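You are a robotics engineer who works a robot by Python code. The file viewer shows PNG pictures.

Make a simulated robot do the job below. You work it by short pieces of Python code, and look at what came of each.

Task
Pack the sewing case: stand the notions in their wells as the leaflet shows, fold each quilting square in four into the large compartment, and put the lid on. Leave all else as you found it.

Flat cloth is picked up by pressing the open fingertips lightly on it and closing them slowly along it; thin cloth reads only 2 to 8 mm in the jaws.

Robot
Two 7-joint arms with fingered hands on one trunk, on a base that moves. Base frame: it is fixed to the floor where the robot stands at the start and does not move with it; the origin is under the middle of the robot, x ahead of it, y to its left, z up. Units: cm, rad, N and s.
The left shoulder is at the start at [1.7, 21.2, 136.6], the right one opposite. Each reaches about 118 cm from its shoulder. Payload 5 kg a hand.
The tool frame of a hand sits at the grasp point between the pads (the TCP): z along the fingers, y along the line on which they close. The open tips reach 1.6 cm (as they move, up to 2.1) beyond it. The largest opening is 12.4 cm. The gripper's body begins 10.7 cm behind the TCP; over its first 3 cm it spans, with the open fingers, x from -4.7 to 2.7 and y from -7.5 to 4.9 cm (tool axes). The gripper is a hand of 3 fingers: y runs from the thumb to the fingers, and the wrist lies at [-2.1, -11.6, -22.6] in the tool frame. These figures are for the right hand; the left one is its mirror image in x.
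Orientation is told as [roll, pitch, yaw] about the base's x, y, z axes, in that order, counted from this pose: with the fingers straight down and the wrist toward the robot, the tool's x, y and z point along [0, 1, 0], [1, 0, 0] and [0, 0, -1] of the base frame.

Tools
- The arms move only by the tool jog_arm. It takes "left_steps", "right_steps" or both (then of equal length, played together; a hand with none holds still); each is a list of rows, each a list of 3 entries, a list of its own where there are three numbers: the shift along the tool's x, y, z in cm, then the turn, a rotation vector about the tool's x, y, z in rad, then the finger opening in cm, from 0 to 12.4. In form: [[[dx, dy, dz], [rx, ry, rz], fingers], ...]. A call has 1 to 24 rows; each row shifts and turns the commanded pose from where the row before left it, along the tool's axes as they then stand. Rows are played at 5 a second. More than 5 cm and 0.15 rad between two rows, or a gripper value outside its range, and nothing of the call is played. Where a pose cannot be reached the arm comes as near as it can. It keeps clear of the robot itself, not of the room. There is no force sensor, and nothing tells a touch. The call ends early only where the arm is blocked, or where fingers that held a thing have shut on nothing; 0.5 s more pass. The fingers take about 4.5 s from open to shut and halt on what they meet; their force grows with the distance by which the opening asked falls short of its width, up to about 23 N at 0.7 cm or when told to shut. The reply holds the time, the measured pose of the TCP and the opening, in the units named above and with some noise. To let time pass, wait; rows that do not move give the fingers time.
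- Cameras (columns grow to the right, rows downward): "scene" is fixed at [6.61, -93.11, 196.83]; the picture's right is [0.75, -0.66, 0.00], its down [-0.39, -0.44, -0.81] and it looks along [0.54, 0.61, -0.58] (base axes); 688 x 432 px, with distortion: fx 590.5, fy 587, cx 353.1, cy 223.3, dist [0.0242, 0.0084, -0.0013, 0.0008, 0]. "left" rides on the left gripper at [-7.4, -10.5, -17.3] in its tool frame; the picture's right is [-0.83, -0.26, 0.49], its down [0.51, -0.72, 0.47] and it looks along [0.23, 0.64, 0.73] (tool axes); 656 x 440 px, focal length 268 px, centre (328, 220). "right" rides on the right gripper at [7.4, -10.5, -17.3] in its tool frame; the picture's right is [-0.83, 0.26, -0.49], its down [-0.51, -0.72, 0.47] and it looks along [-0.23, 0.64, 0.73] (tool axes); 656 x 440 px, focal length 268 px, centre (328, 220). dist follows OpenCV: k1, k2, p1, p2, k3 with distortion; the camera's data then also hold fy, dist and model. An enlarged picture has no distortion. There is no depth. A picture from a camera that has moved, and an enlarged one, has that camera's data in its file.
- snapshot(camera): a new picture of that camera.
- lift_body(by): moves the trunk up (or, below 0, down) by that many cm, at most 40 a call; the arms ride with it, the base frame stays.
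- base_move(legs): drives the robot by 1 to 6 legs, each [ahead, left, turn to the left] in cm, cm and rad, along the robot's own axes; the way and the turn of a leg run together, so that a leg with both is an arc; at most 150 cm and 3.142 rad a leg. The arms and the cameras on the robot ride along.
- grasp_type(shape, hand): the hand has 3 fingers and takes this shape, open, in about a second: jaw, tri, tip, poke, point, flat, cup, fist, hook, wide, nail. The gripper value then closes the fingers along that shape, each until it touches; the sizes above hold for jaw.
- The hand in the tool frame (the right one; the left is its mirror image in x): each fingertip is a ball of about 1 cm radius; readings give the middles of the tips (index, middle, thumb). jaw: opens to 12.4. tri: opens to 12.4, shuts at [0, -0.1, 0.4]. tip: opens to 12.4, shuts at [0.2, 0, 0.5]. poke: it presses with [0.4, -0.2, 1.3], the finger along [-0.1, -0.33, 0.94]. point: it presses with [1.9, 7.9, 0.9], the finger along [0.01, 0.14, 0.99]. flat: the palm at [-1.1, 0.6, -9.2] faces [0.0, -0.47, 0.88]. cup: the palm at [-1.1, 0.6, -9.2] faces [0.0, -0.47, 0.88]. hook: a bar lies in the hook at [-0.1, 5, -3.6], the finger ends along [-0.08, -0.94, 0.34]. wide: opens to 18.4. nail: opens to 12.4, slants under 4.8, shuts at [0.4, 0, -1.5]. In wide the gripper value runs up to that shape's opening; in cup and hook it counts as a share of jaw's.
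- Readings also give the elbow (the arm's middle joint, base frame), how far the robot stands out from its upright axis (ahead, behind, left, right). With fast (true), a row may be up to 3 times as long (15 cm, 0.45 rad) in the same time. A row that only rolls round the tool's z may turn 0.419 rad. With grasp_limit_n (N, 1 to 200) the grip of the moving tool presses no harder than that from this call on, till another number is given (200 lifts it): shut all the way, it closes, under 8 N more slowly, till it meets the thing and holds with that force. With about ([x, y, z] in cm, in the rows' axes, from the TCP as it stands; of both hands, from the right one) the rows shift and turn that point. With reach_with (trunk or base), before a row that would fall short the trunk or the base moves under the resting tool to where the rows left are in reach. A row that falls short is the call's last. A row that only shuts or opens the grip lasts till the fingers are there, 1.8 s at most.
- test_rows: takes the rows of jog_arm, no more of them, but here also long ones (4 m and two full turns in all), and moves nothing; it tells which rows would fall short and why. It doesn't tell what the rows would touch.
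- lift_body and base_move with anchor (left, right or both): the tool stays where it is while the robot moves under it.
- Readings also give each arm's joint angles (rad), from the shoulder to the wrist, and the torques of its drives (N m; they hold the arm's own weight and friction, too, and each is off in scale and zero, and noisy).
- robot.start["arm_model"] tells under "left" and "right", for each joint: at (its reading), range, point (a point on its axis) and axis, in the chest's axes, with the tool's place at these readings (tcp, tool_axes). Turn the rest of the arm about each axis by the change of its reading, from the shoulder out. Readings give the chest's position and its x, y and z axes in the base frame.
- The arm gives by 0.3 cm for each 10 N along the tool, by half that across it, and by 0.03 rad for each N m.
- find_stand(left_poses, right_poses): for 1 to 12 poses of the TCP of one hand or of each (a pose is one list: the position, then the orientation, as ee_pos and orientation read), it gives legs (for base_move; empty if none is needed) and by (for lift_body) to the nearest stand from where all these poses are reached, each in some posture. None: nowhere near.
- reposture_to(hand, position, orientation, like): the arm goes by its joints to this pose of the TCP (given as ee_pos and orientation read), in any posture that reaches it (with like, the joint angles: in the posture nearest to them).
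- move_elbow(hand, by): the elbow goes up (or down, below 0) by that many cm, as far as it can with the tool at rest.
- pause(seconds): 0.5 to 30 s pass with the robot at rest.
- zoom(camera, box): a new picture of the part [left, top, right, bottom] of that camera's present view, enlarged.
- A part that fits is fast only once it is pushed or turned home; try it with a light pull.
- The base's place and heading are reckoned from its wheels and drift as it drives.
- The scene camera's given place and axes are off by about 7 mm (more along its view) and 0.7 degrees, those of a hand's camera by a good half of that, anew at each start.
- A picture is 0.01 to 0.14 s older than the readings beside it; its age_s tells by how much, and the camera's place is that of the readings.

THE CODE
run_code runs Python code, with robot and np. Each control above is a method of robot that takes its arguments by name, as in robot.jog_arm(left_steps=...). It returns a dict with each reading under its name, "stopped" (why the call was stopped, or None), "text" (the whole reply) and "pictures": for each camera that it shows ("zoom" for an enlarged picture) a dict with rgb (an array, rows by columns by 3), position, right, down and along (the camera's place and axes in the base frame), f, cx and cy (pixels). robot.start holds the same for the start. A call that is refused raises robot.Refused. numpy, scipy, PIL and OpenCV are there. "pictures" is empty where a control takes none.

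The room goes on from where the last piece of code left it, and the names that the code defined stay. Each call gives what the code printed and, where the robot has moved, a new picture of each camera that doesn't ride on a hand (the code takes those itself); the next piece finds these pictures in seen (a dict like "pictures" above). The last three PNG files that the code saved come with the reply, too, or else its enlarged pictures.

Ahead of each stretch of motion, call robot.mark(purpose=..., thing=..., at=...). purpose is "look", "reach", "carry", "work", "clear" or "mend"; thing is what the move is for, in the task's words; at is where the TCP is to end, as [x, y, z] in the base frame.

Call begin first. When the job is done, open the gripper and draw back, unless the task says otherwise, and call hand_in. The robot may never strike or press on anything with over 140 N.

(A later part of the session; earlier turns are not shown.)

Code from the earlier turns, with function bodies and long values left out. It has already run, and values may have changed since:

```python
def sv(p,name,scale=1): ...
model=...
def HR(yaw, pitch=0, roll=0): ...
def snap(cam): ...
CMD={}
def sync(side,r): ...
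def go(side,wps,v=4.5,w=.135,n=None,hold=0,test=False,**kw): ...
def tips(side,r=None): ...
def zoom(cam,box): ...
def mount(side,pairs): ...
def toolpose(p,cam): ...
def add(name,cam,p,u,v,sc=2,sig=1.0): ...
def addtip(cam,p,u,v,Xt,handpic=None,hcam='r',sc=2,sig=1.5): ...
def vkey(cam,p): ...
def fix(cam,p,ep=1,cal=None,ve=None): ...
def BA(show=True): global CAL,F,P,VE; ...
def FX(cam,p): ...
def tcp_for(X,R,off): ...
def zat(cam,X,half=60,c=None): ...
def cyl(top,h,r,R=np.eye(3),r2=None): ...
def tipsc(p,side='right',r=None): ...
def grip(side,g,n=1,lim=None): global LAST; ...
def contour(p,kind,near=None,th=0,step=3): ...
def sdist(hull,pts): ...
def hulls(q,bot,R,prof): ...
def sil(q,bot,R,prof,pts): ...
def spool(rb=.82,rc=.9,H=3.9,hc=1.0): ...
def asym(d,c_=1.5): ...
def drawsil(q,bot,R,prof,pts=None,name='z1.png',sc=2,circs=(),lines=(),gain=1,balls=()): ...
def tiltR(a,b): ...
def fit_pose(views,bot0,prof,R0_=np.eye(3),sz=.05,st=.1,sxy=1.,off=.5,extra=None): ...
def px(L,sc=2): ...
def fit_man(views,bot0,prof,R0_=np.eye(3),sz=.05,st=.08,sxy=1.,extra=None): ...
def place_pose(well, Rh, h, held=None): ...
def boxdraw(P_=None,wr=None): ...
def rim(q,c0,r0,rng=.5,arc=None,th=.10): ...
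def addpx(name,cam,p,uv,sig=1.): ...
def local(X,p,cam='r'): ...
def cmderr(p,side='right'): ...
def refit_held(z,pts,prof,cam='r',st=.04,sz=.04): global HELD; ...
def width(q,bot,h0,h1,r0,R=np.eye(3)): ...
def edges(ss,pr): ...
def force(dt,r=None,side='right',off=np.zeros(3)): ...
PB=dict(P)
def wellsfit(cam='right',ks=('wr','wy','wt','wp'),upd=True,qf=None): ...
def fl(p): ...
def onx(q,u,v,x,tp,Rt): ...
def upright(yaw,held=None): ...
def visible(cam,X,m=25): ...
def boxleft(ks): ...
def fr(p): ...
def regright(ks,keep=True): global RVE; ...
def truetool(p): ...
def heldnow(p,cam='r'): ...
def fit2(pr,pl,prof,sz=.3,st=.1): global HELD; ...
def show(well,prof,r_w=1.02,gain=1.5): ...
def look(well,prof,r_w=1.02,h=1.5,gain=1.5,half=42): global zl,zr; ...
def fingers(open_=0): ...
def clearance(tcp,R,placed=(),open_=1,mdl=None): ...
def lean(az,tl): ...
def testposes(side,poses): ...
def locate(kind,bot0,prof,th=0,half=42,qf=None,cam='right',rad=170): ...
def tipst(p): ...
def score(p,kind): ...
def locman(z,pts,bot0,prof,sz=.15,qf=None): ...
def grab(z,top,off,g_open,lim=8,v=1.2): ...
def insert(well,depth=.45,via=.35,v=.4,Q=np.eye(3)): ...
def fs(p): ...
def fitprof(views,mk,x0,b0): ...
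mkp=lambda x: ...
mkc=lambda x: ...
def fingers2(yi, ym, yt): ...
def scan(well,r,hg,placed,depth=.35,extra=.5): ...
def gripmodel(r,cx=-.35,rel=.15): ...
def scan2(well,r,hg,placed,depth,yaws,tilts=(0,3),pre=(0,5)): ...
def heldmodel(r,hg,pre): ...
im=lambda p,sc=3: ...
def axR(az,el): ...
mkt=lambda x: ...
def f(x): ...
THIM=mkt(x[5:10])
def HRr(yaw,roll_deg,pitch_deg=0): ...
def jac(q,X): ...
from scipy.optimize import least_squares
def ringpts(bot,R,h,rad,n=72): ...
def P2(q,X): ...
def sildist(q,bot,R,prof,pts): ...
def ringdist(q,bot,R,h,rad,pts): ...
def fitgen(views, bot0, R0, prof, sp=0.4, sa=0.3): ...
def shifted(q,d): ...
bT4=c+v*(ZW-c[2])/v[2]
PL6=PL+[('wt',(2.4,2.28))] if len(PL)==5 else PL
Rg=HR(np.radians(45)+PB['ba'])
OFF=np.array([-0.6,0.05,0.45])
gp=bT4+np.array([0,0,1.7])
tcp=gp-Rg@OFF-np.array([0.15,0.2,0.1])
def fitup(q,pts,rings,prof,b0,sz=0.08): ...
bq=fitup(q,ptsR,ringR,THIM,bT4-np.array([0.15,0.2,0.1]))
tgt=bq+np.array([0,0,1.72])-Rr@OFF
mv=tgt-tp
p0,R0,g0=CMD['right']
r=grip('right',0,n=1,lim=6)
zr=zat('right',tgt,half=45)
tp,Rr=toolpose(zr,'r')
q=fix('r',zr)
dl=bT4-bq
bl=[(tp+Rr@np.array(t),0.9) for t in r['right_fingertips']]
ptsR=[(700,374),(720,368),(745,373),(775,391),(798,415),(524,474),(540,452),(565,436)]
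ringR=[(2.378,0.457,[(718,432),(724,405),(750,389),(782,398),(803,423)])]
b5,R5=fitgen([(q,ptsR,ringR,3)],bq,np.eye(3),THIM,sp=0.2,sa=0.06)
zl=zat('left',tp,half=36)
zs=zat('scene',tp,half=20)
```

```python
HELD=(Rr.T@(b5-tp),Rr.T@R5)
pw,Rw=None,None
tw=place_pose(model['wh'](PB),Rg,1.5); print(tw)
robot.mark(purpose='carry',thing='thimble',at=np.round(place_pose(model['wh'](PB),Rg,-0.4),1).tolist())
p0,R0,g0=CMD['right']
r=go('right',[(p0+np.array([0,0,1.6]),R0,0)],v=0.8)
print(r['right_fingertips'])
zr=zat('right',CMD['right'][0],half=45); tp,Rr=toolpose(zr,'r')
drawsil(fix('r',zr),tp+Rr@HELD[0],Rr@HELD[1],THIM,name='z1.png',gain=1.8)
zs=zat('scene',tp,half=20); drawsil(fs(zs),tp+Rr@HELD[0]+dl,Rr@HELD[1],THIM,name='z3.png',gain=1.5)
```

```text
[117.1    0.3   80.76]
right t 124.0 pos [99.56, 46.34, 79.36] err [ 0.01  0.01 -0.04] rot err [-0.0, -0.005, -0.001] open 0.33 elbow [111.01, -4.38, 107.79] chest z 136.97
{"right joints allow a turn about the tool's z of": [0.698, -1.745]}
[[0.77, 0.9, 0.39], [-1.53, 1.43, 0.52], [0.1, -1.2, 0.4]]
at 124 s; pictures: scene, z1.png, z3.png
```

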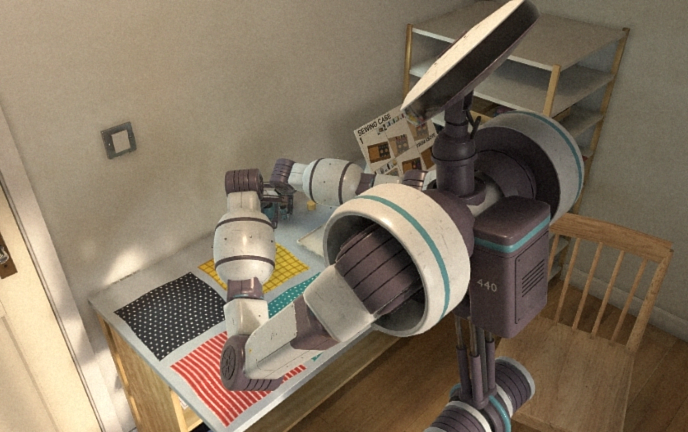

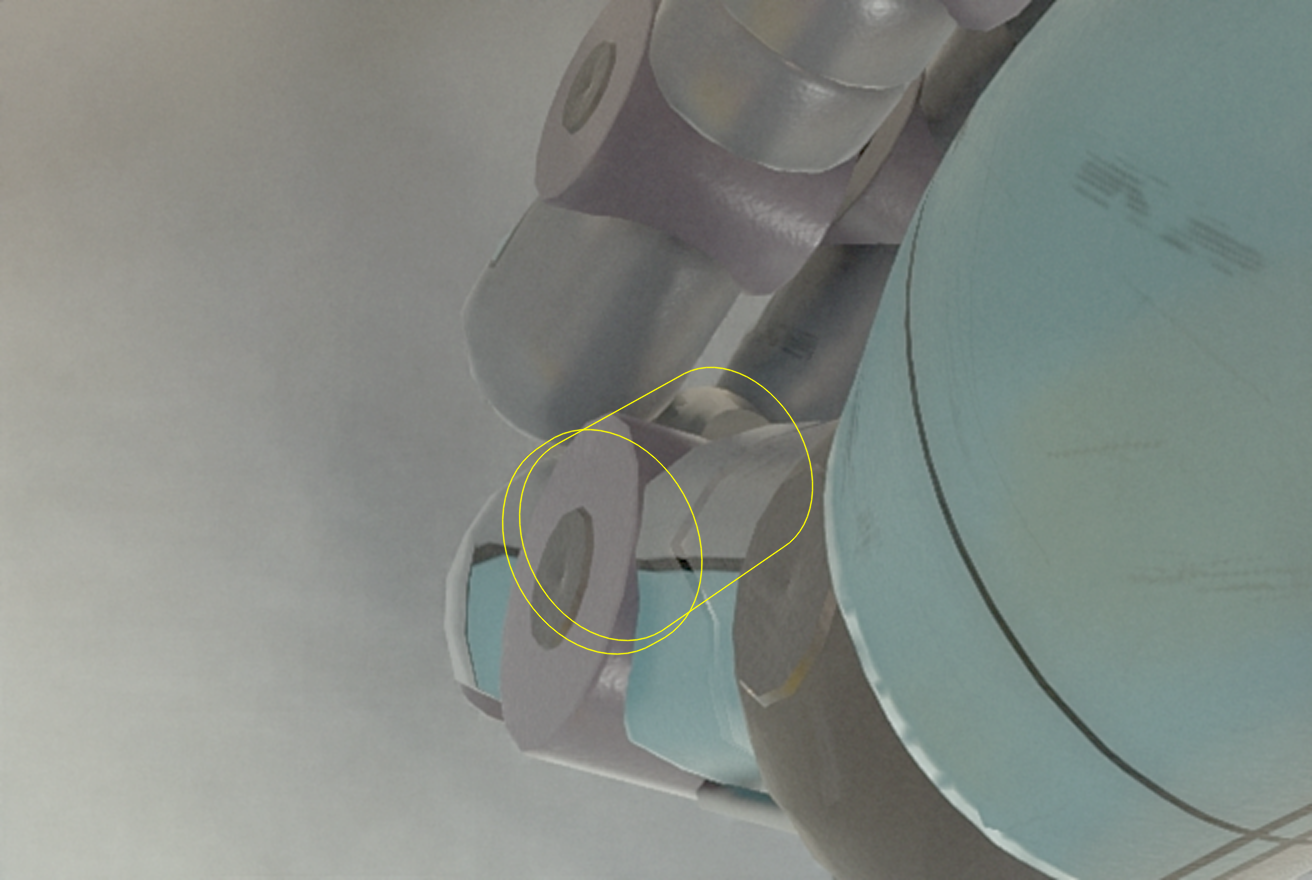

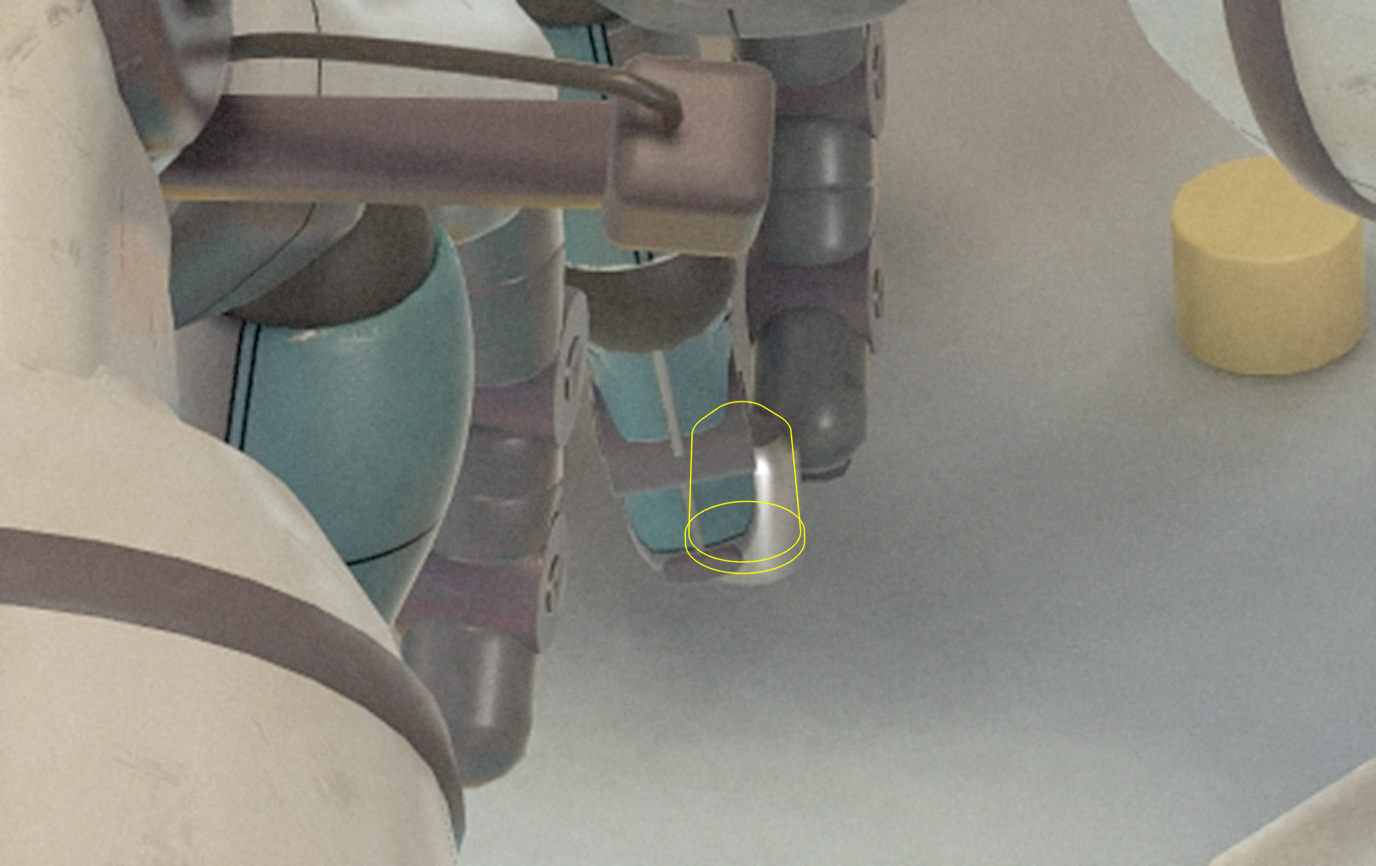

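```python
box=[300,190,380,250]
za=zat('right',tp,half=36)
r=robot.pause(seconds=1.0)
print(r['right_fingertips'],r['right_opening'])
zb=zat('right',tp,half=36)
from PIL import Image
im=np.hstack([za['rgb'][60:380,200:520],zb['rgb'][60:380,200:520]])
Image.fromarray(np.clip(im*1.8,0,255).astype(np.uint8)).resize((1280,640)).save('a.png')
zs=zat('scene',tp,half=20); drawsil(fs(zs),tp+Rr@HELD[0]+dl,Rr@HELD[1],THIM,name='z3.png',gain=1.5)
zl=zat('left',tp,half=36); drawsil(fl(zl),tp+Rr@HELD[0]+dl,Rr@HELD[1],THIM,name='z2.png',gain=1.5)
```

```text
[[0.82, 0.85, 0.27], [-1.53, 1.43, 0.52], [0.1, -1.2, 0.4]] 0.3
at 125 s; pictures: scene, a.png, z3.png, z2.png
```

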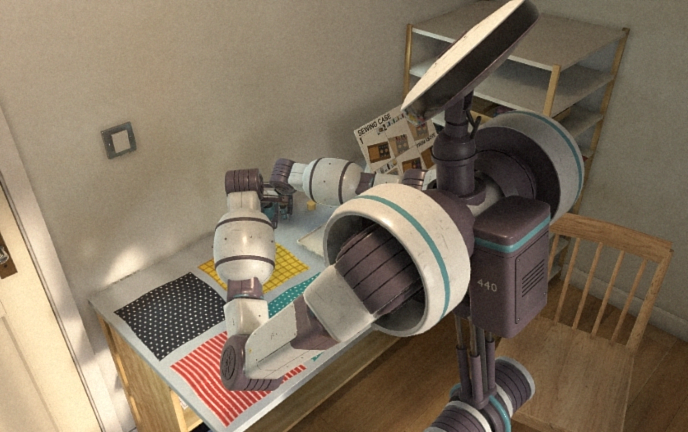

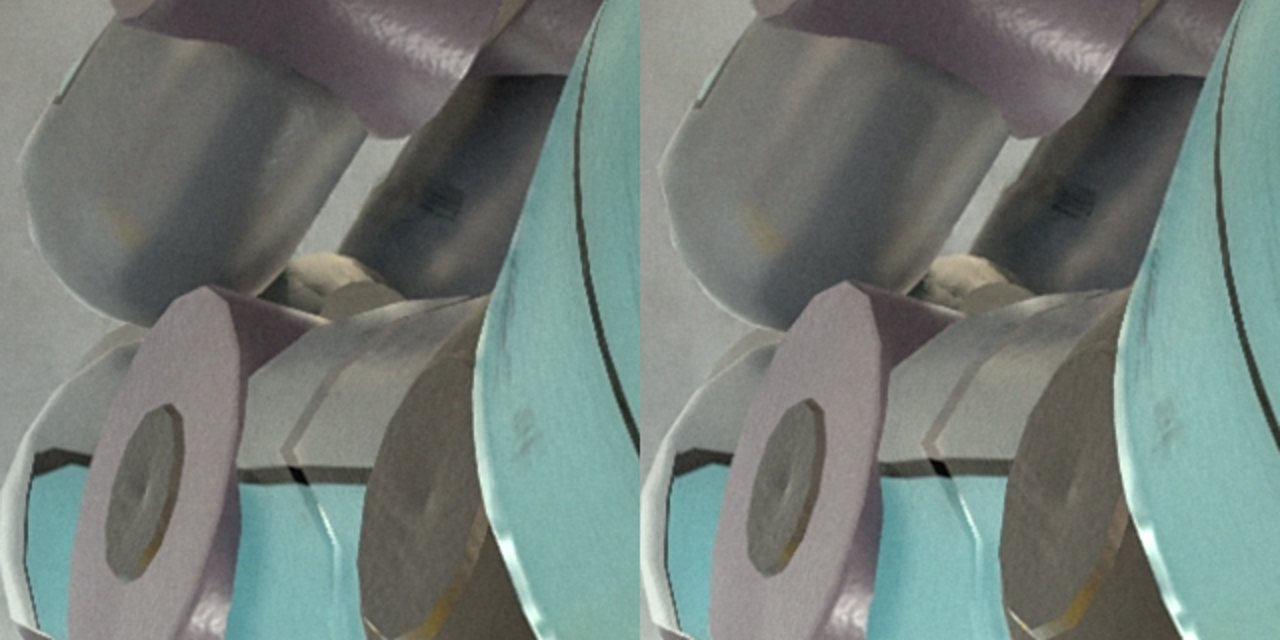

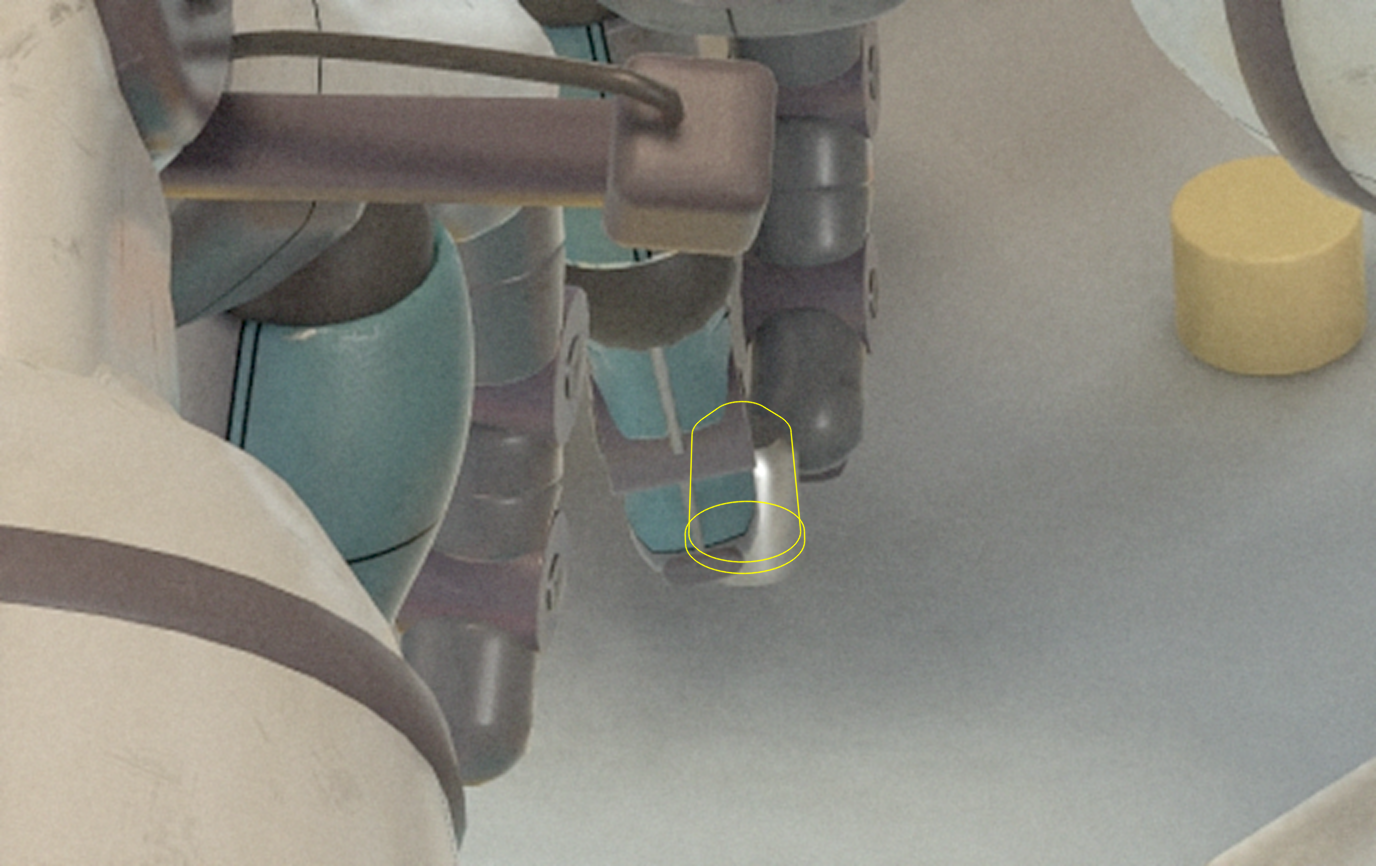

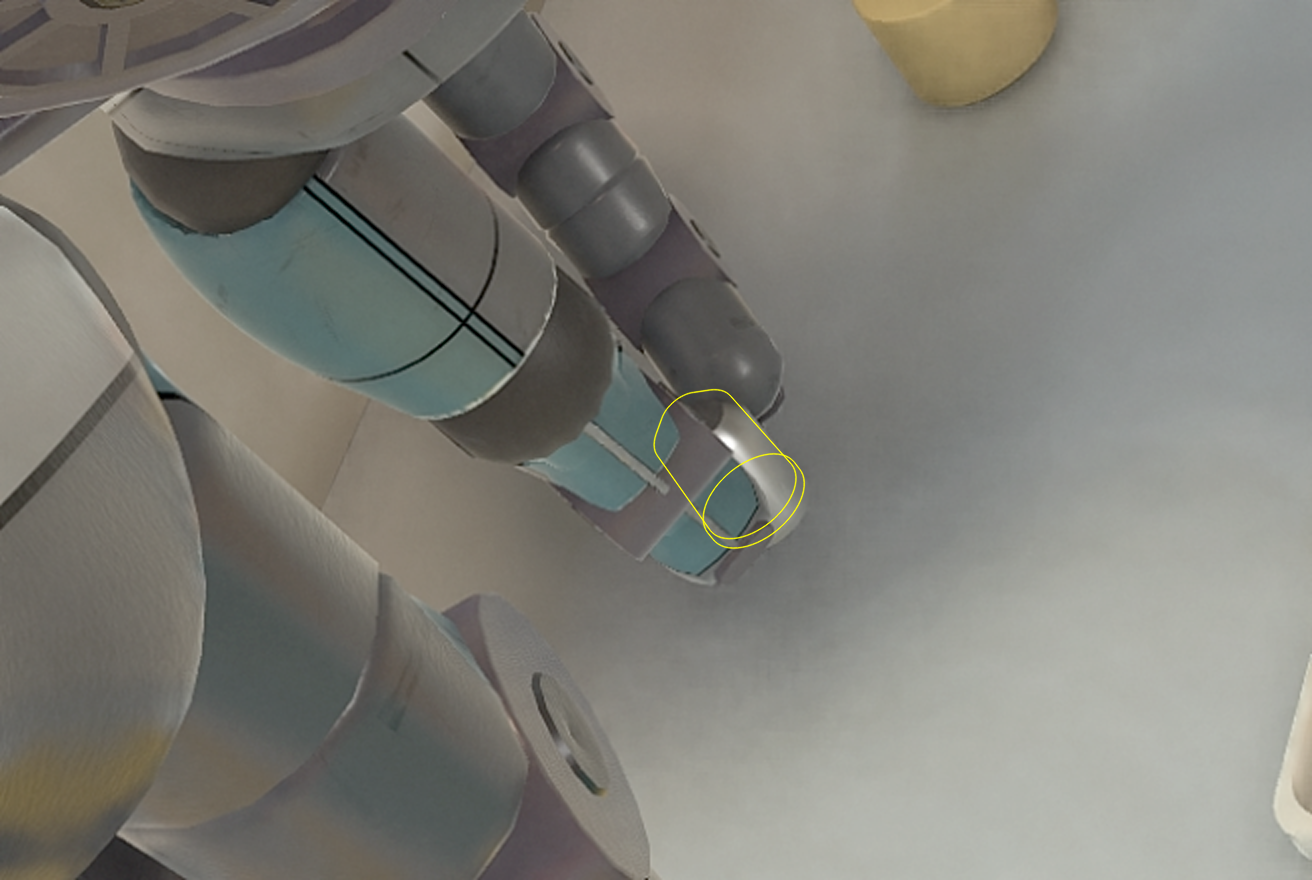

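```python
p0,R0,g0=CMD['right']
low=p0-np.array([0,0,1.6+0.36])
robot.mark(purpose='mend',thing='thimble',at=low.round(1).tolist())
r=go('right',[(p0-np.array([0,0,1.25]),R0,0)],v=0.65)
r=go('right',[(p0-np.array([0,0,1.25]),R0,2.0),(p0-np.array([0,0,1.25]),R0,2.0),(low,R0,2.0)],v=0.4)
print(r['right_fingertips'],r['right_opening'])
zr=zat('right',CMD['right'][0],half=45); tp,Rr=toolpose(zr,'r')
drawsil(fix('r',zr),b5,np.eye(3),THIM,name='z1.png',gain=1.8)
zs=zat('scene',tp,half=20); drawsil(fs(zs),b5+dl,np.eye(3),THIM,name='z3.png',gain=1.5)
```

```text
right t 125.8 pos [99.55, 46.36, 78.16] err [0.   0.03 0.01] rot err [0.001, -0.003, -0.001] open 0.28 elbow [110.62, -4.49, 107.62] chest z 136.98
{"right joints allow a turn about the tool's z of": [0.698, -1.745]}
right t 126.6 pos [99.59, 46.39, 77.42] err [ 0.04  0.06 -0.02] rot err [-0.0, -0.005, -0.001] open 0.62 elbow [110.29, -4.49, 107.49] chest z 136.98
{"right joints allow a turn about the tool's z of": [0.698, -1.745]}
[[0.92, 1.03, 0.4], [-1.59, 1.7, 0.55], [0.15, -1.44, 0.43]] 0.62
at 127 s; pictures: scene, z1.png, z3.png
```

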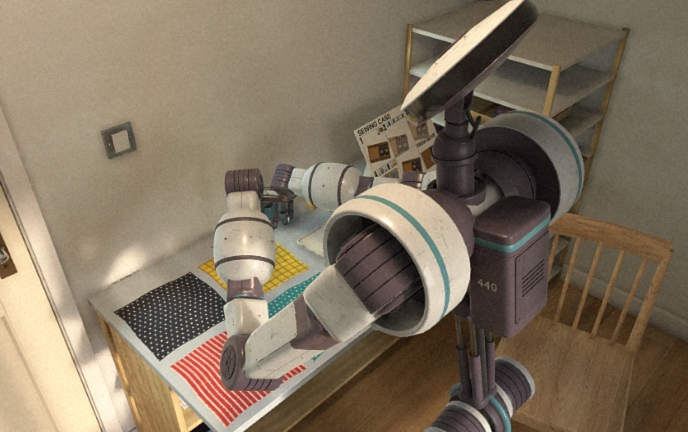

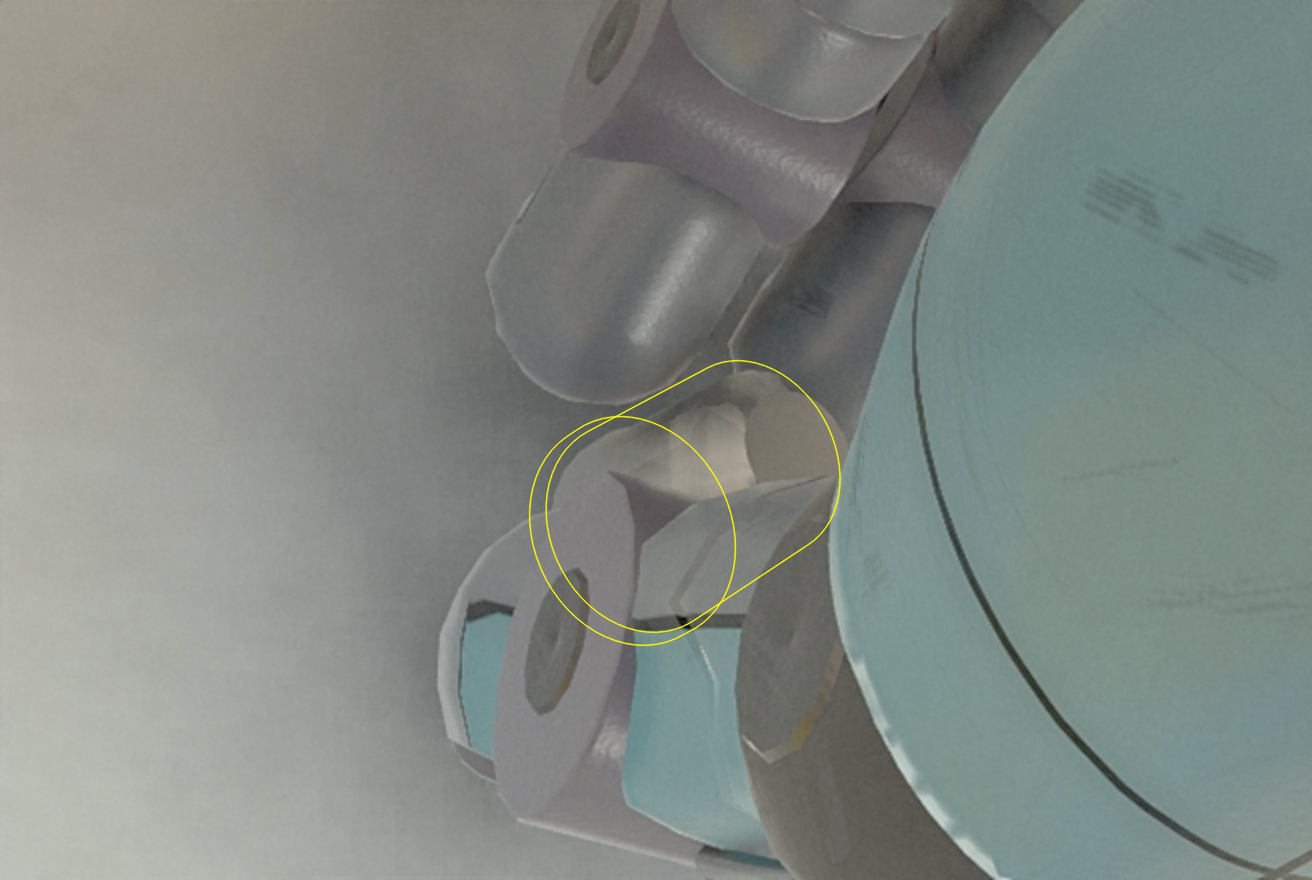

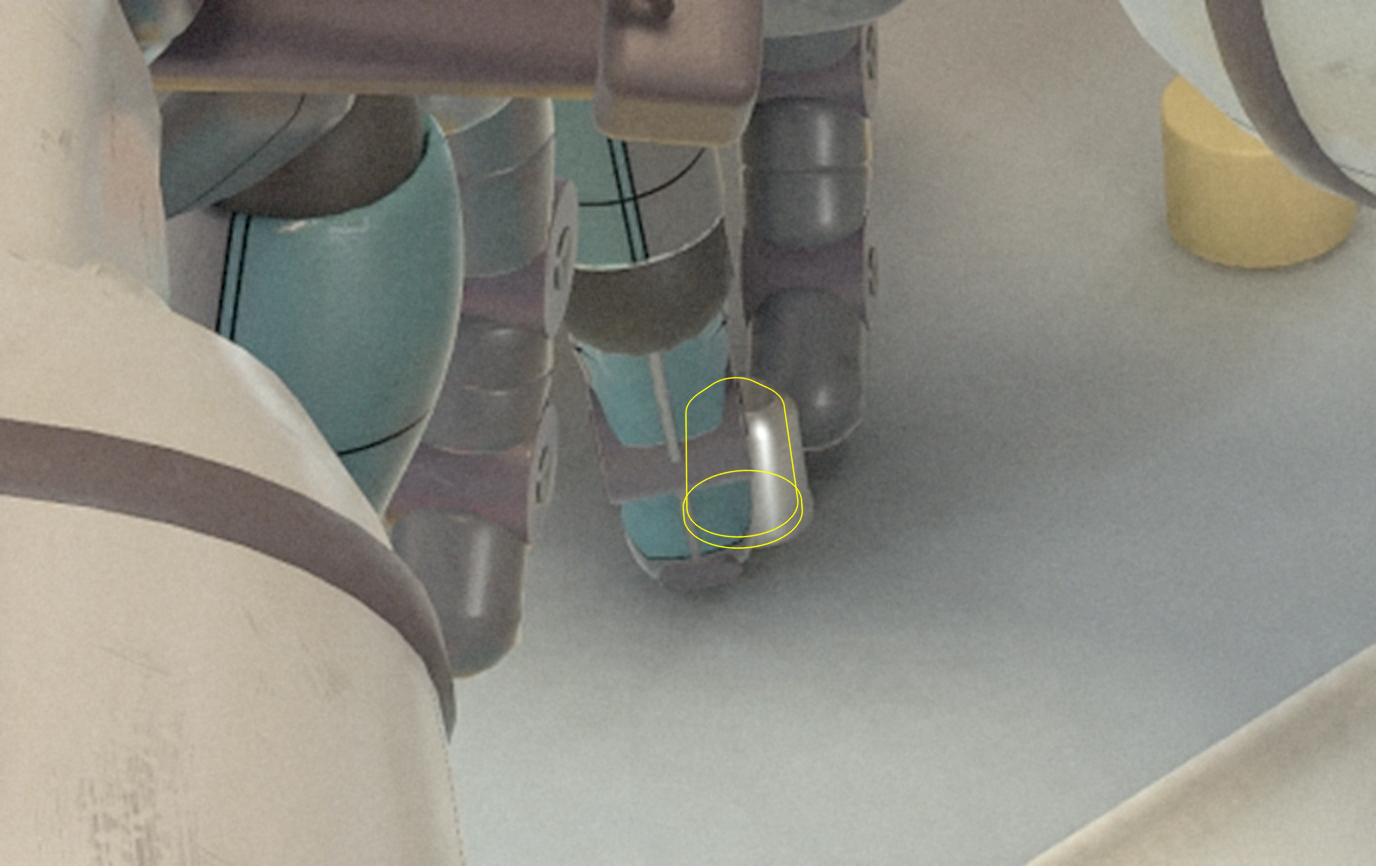

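```python
q=fix('r',zr)
ptsR=[(553,500),(562,470),(585,445),(615,432),(660,410),(700,385),(735,372),(765,371),(800,386),(830,415),(845,440)]
ringR=[(2.378,0.457,[(746,440),(750,410),(768,393),(795,388),(750,470)])]
bq2=fitup(q,ptsR,ringR,THIM,bq,sz=0.04)
tp,Rr=toolpose(zr,'r')
print(bq2-bq,'tool',Rr.T@(bq2-tp))
o=Rr.T@(bq2-tp)
mv=Rr@np.array([o[0]+0.45,o[1]-0.03,0]); mv[2]=0
print(mv)
p0,R0,g0=CMD['right']
r=go('right',[(p0+mv,R0,2.0)],v=0.5,grasp_limit_n=2.5)
r=grip('right',0,n=1,lim=2.5)
zr=zat('right',CMD['right'][0],half=45); tp,Rr=toolpose(zr,'r')
drawsil(fix('r',zr),bq2,np.eye(3),THIM,name='z1.png',gain=1.8)
zs=zat('scene',tp,half=20); drawsil(fs(zs),bq2+dl,np.eye(3),THIM,name='z3.png',gain=1.5)
```

```text
res [-1.9 -1.3 -1.3 -2.2 -0.8  0.4 -0.8 -0.9 -0.9 -0.6 -0.1 -0.3  1.1  1.6  3.4  1.8]
[ 0.28 -0.04 -0.02] tool [-0.81  0.23  1.86]
[ 0.41 -0.08  0.  ]
right t 127.6 pos [99.97, 46.31, 77.43] err [ 0.02  0.06 -0.01] rot err [0.001, -0.003, -0.001] open 2.2 elbow [110.49, -4.61, 107.4] chest z 136.98
{"right joints allow a turn about the tool's z of": [0.698, -1.745]}
right t 128.8 open 0.85 [[0.88, 0.76, 0.41], [-1.6, 1.23, 0.54], [-0.02, -1.77, 0.25]] [99.96, 46.32, 77.43] None
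at 129 s; pictures: scene, z1.png, z3.png
```

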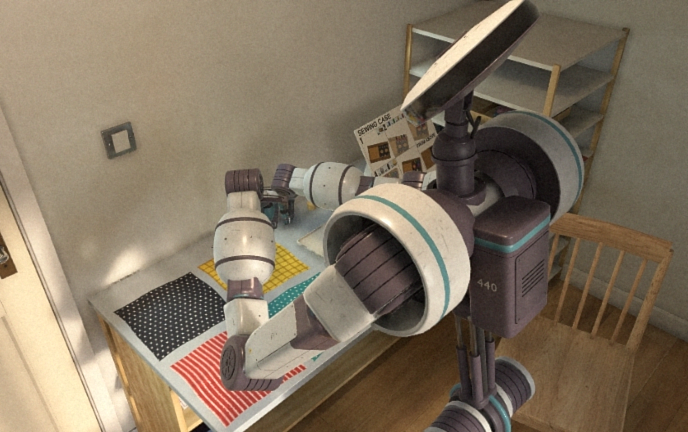

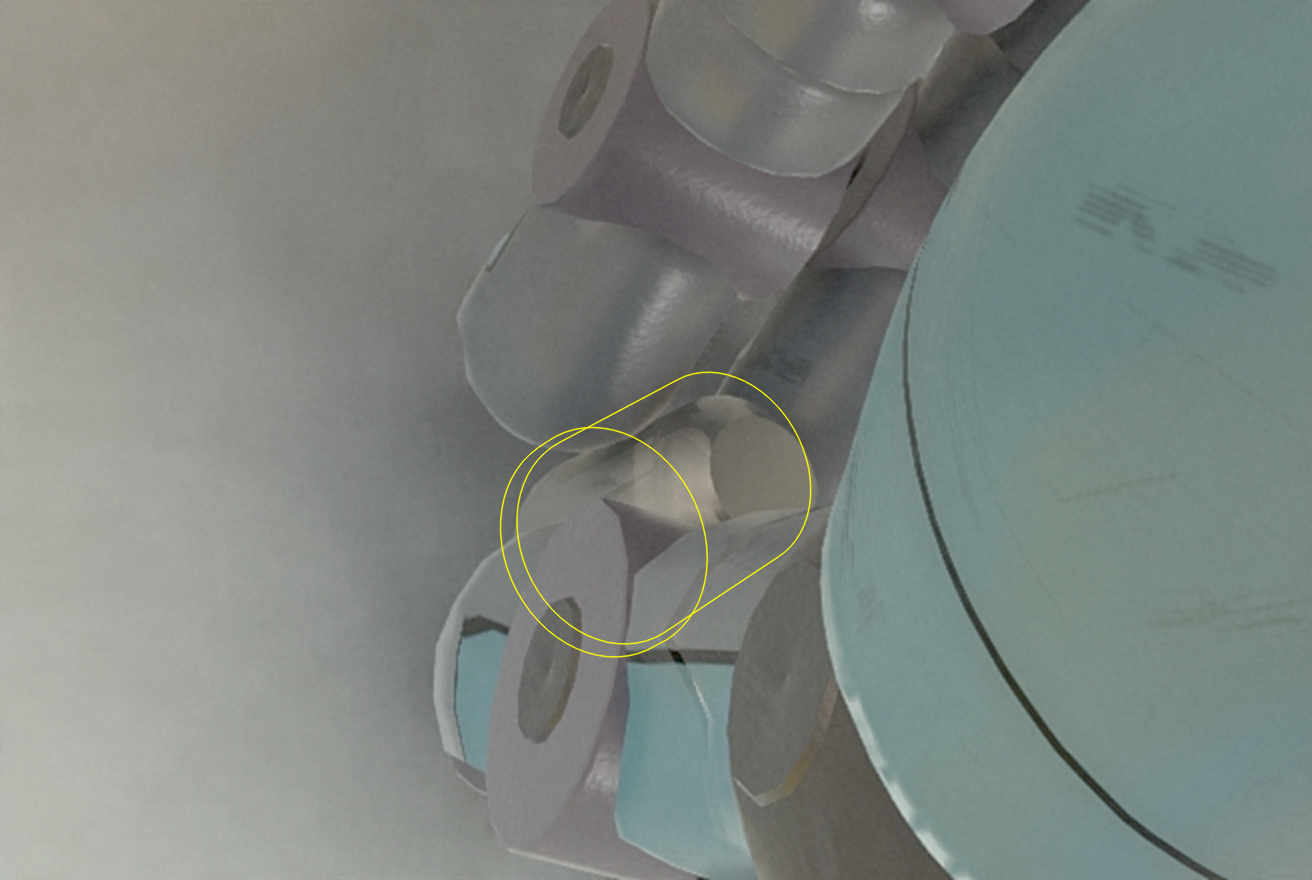

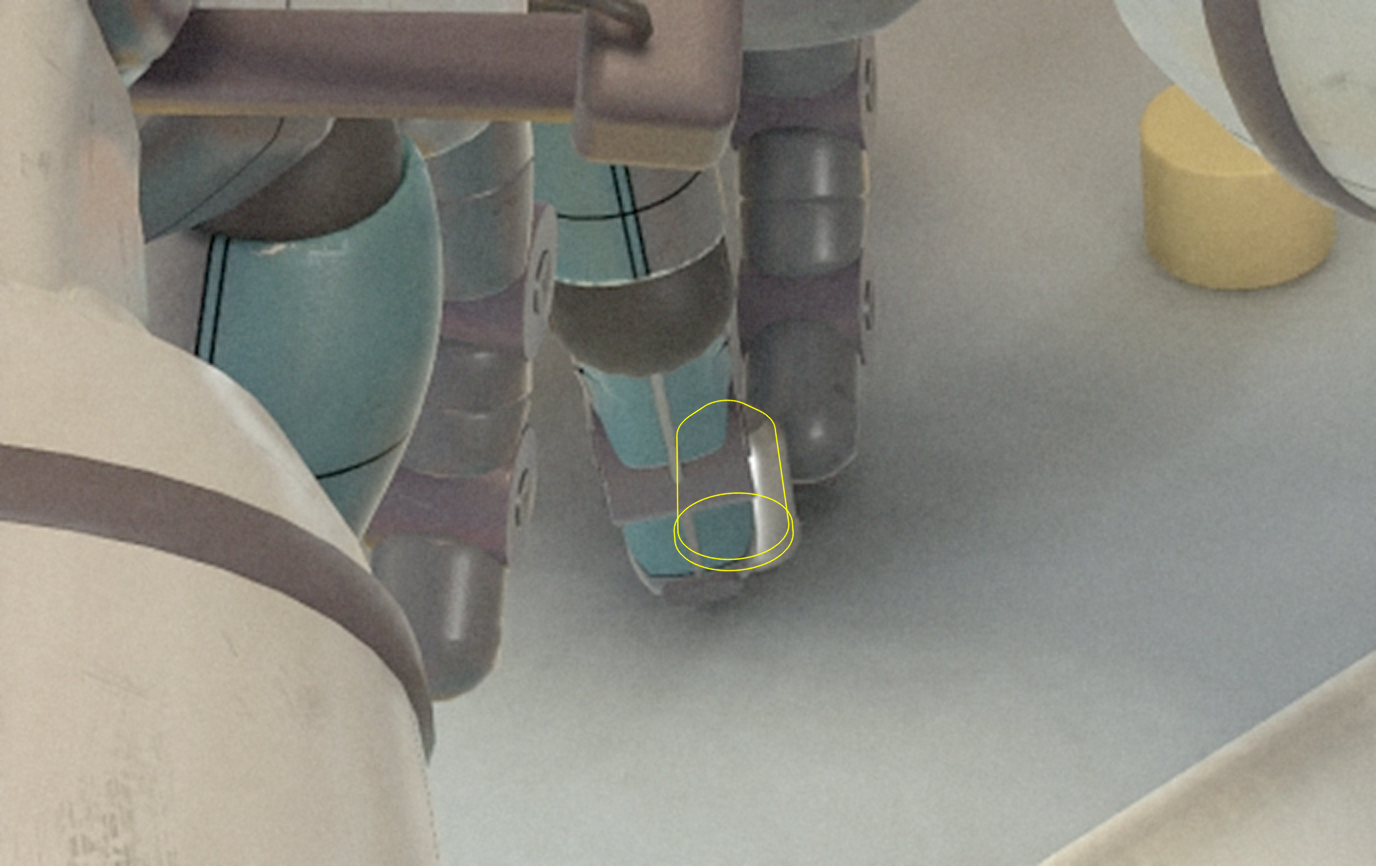

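```python
za=zat('right',tp,half=36)
q=fix('r',zr)
ptsR=[(517,520),(526,490),(548,465),(580,453),(640,430),(680,406),(710,395),(740,398),(775,418),(800,448),(815,490)]
ringR=[(2.378,0.457,[(711,470),(715,440),(735,420),(760,417),(716,500)])]
bq3=fitup(q,ptsR,ringR,THIM,bq2,sz=0.04)
HELD=(Rr.T@(bq3-tp),Rr.T@np.eye(3)); print(HELD[0])
robot.mark(purpose='carry',thing='thimble',at=np.round(place_pose(model['wh'](PB),Rg,-0.3),1).tolist())
p0,R0,g0=CMD['right']
r=go('right',[(p0+np.array([0,0,1.6]),R0,0)],v=0.8)
print(r['right_fingertips'])
zb=zat('right',CMD['right'][0],half=36); tp,Rr=toolpose(zb,'r')
drawsil(fix('r',zb),tp+Rr@HELD[0],Rr@HELD[1],THIM,name='z1.png',gain=1.8)
zs=zat('scene',tp,half=20); drawsil(fs(zs),tp+Rr@HELD[0]+dl,Rr@HELD[1],THIM,name='z3.png',gain=1.5)
```

```text
res [-1.4 -0.2  0.5 -0.9 -1.4 -0.4 -0.5 -0.5 -0.6 -0.7 -1.1 -0.7  0.   1.1  2.3  1.3]
[-0.67 -0.09  1.89]
right t 129.7 pos [99.99, 46.23, 78.96] err [ 0.04 -0.02 -0.08] rot err [0.001, -0.003, -0.001] open 0.6 elbow [111.22, -4.61, 107.61] chest z 136.98
{"right joints allow a turn about the tool's z of": [0.873, -1.745]}
[[0.94, 0.91, 0.4], [-1.57, 1.27, 0.64], [0.12, -1.68, 0.43]]
at 130 s; pictures: scene, z1.png, z3.png
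```

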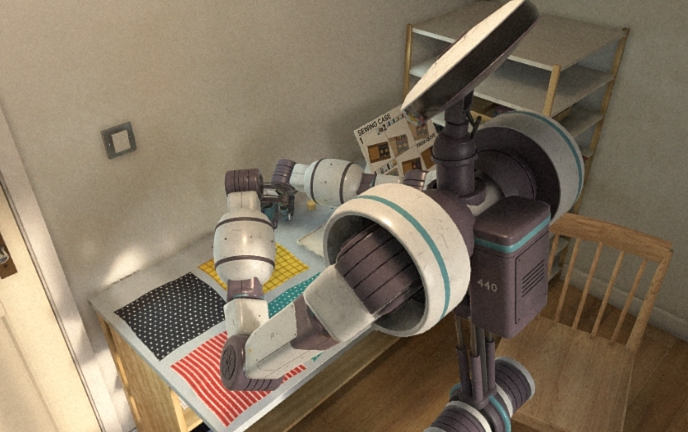

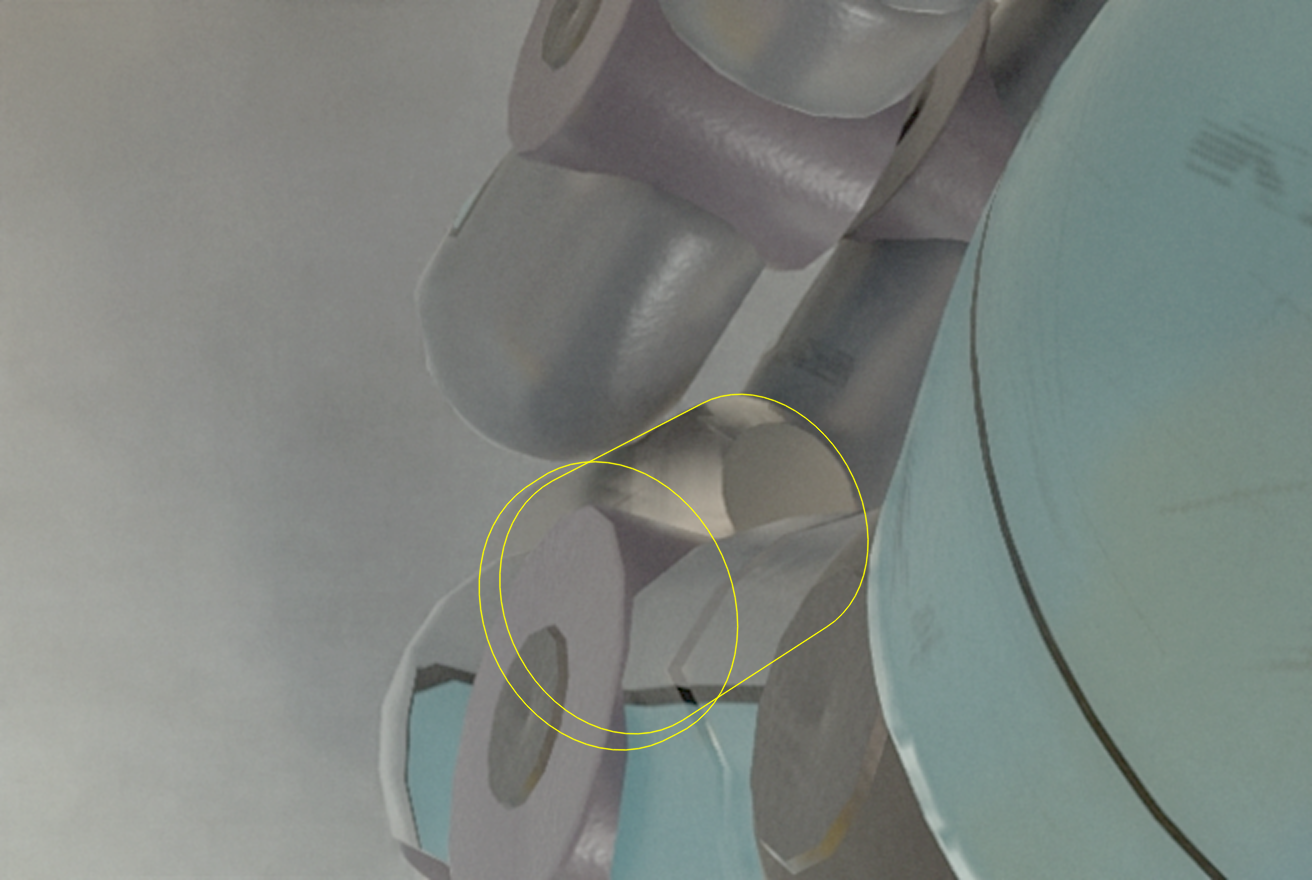

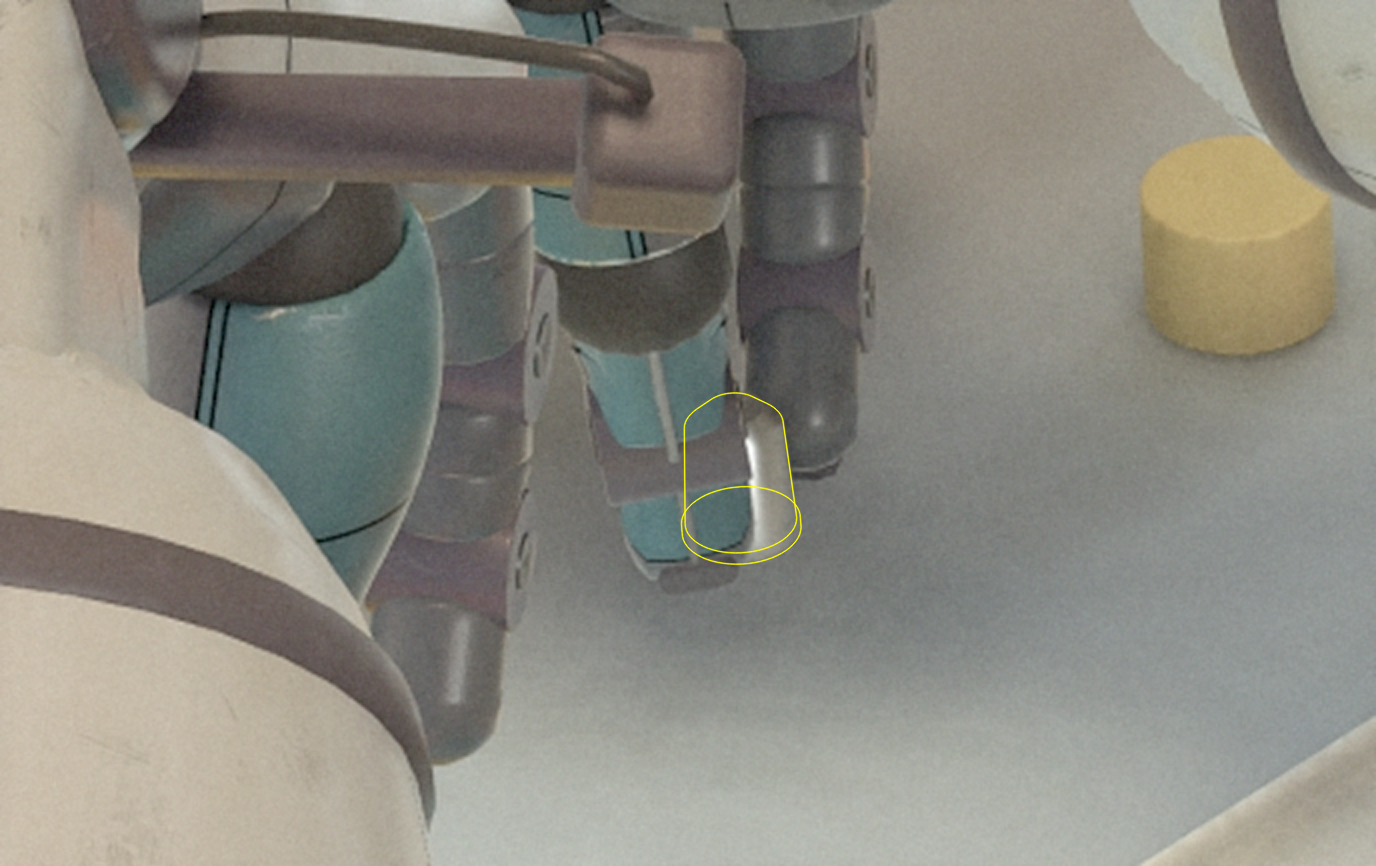

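```python
wh=model['wh'](PB)
tw=place_pose(wh,Rg,1.3)-np.array([0.15,0,-0.16])
mdl=gripmodel(0.84)
print(type(mdl),len(mdl))
for h in (3,1.3,0,-0.3):
    print(h,{k:round(float(v),2) for k,v in clearance(place_pose(wh,Rg,h),Rg,PL6,mdl=mdl[0]).items()})
p0,R0,g0=CMD['right']
wps=[(p0+np.array([1.5,-4,5.5]),Rg,0),(tw+np.array([-1.6,4.5,6.2]),Rg,0),(tw+np.array([0,0,3.5]),Rg,0),(tw,Rg,0)]
go('right',wps,v=[3,4.5,2.5,1.2],test=True)
```

```text
<class 'tuple'> 3
3 {'back': 11.61, 'front': 2.14, 'right': 9.19, 'div': 1.93, 'foam': 3.41, 'wr': 8.38, 'wy': 8.45, 'wg': 9.52, 'wb': 11.13, 'wp': 5.04, 'wt': 2.72}
1.3 {'back': 11.1, 'front': 1.44, 'right': 8.62, 'div': 1.06, 'foam': 1.71, 'wr': 7.87, 'wy': 7.84, 'wg': 8.79, 'wb': 10.49, 'wp': 4.16, 'wt': 1.62}
0 {'back': 10.86, 'front': 0.97, 'right': 8.36, 'div': 0.48, 'foam': 0.41, 'wr': 7.49, 'wy': 7.38, 'wg': 8.39, 'wb': 10.15, 'wp': 3.49, 'wt': 0.97}
-0.3 {'back': 10.82, 'front': 0.87, 'right': 8.33, 'div': 0.35, 'foam': 0.11, 'wr': 7.4, 'wy': 7.29, 'wg': 8.32, 'wb': 10.1, 'wp': 3.34, 'wt': 0.82}
every row is in reach
right fingertips at the last pose, as now bent (base frame): [[116.9, 1.7, 80.2], [119.0, 0.4, 80.0], [115.9, -0.8, 80.2]]
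at 130 s; pictures: scene
```

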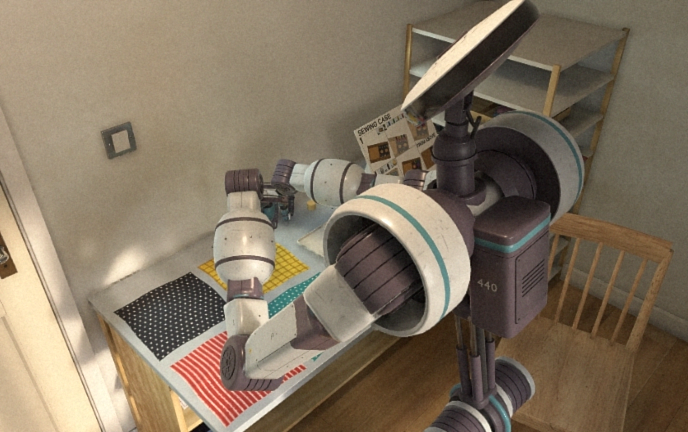

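```python
r=go('right',wps,v=[3,4.5,2.5,1.2])
print(r['right_fingertips'],r['right_opening'])
T0=np.array(r['right_joint torques'])
pr_=snap('right'); sv(pr_,'a.png',2)
zr=zat('right',wh+np.array([0,0,1.2]),half=40); sv(zr,'z1.png',2)
zl=zat('left',wh+np.array([0,0,1.5]),half=40); sv(zl,'z2.png',2)
```

```text
right t 133.7 pos [117.04, 0.48, 80.64] err [ 0.05 -0.01  0.17] rot err [-0.001, -0.004, -0.003] open 0.57 elbow [143.41, -35.69, 119.49] chest z 136.88
{"right joints allow a turn about the tool's z of": [1.396, -1.222]}
[[0.94, 0.91, 0.4], [-1.57, 1.27, 0.64], [0.12, -1.68, 0.43]] 0.57
at 134 s; pictures: scene, a.png, z1.png, z2.png
```

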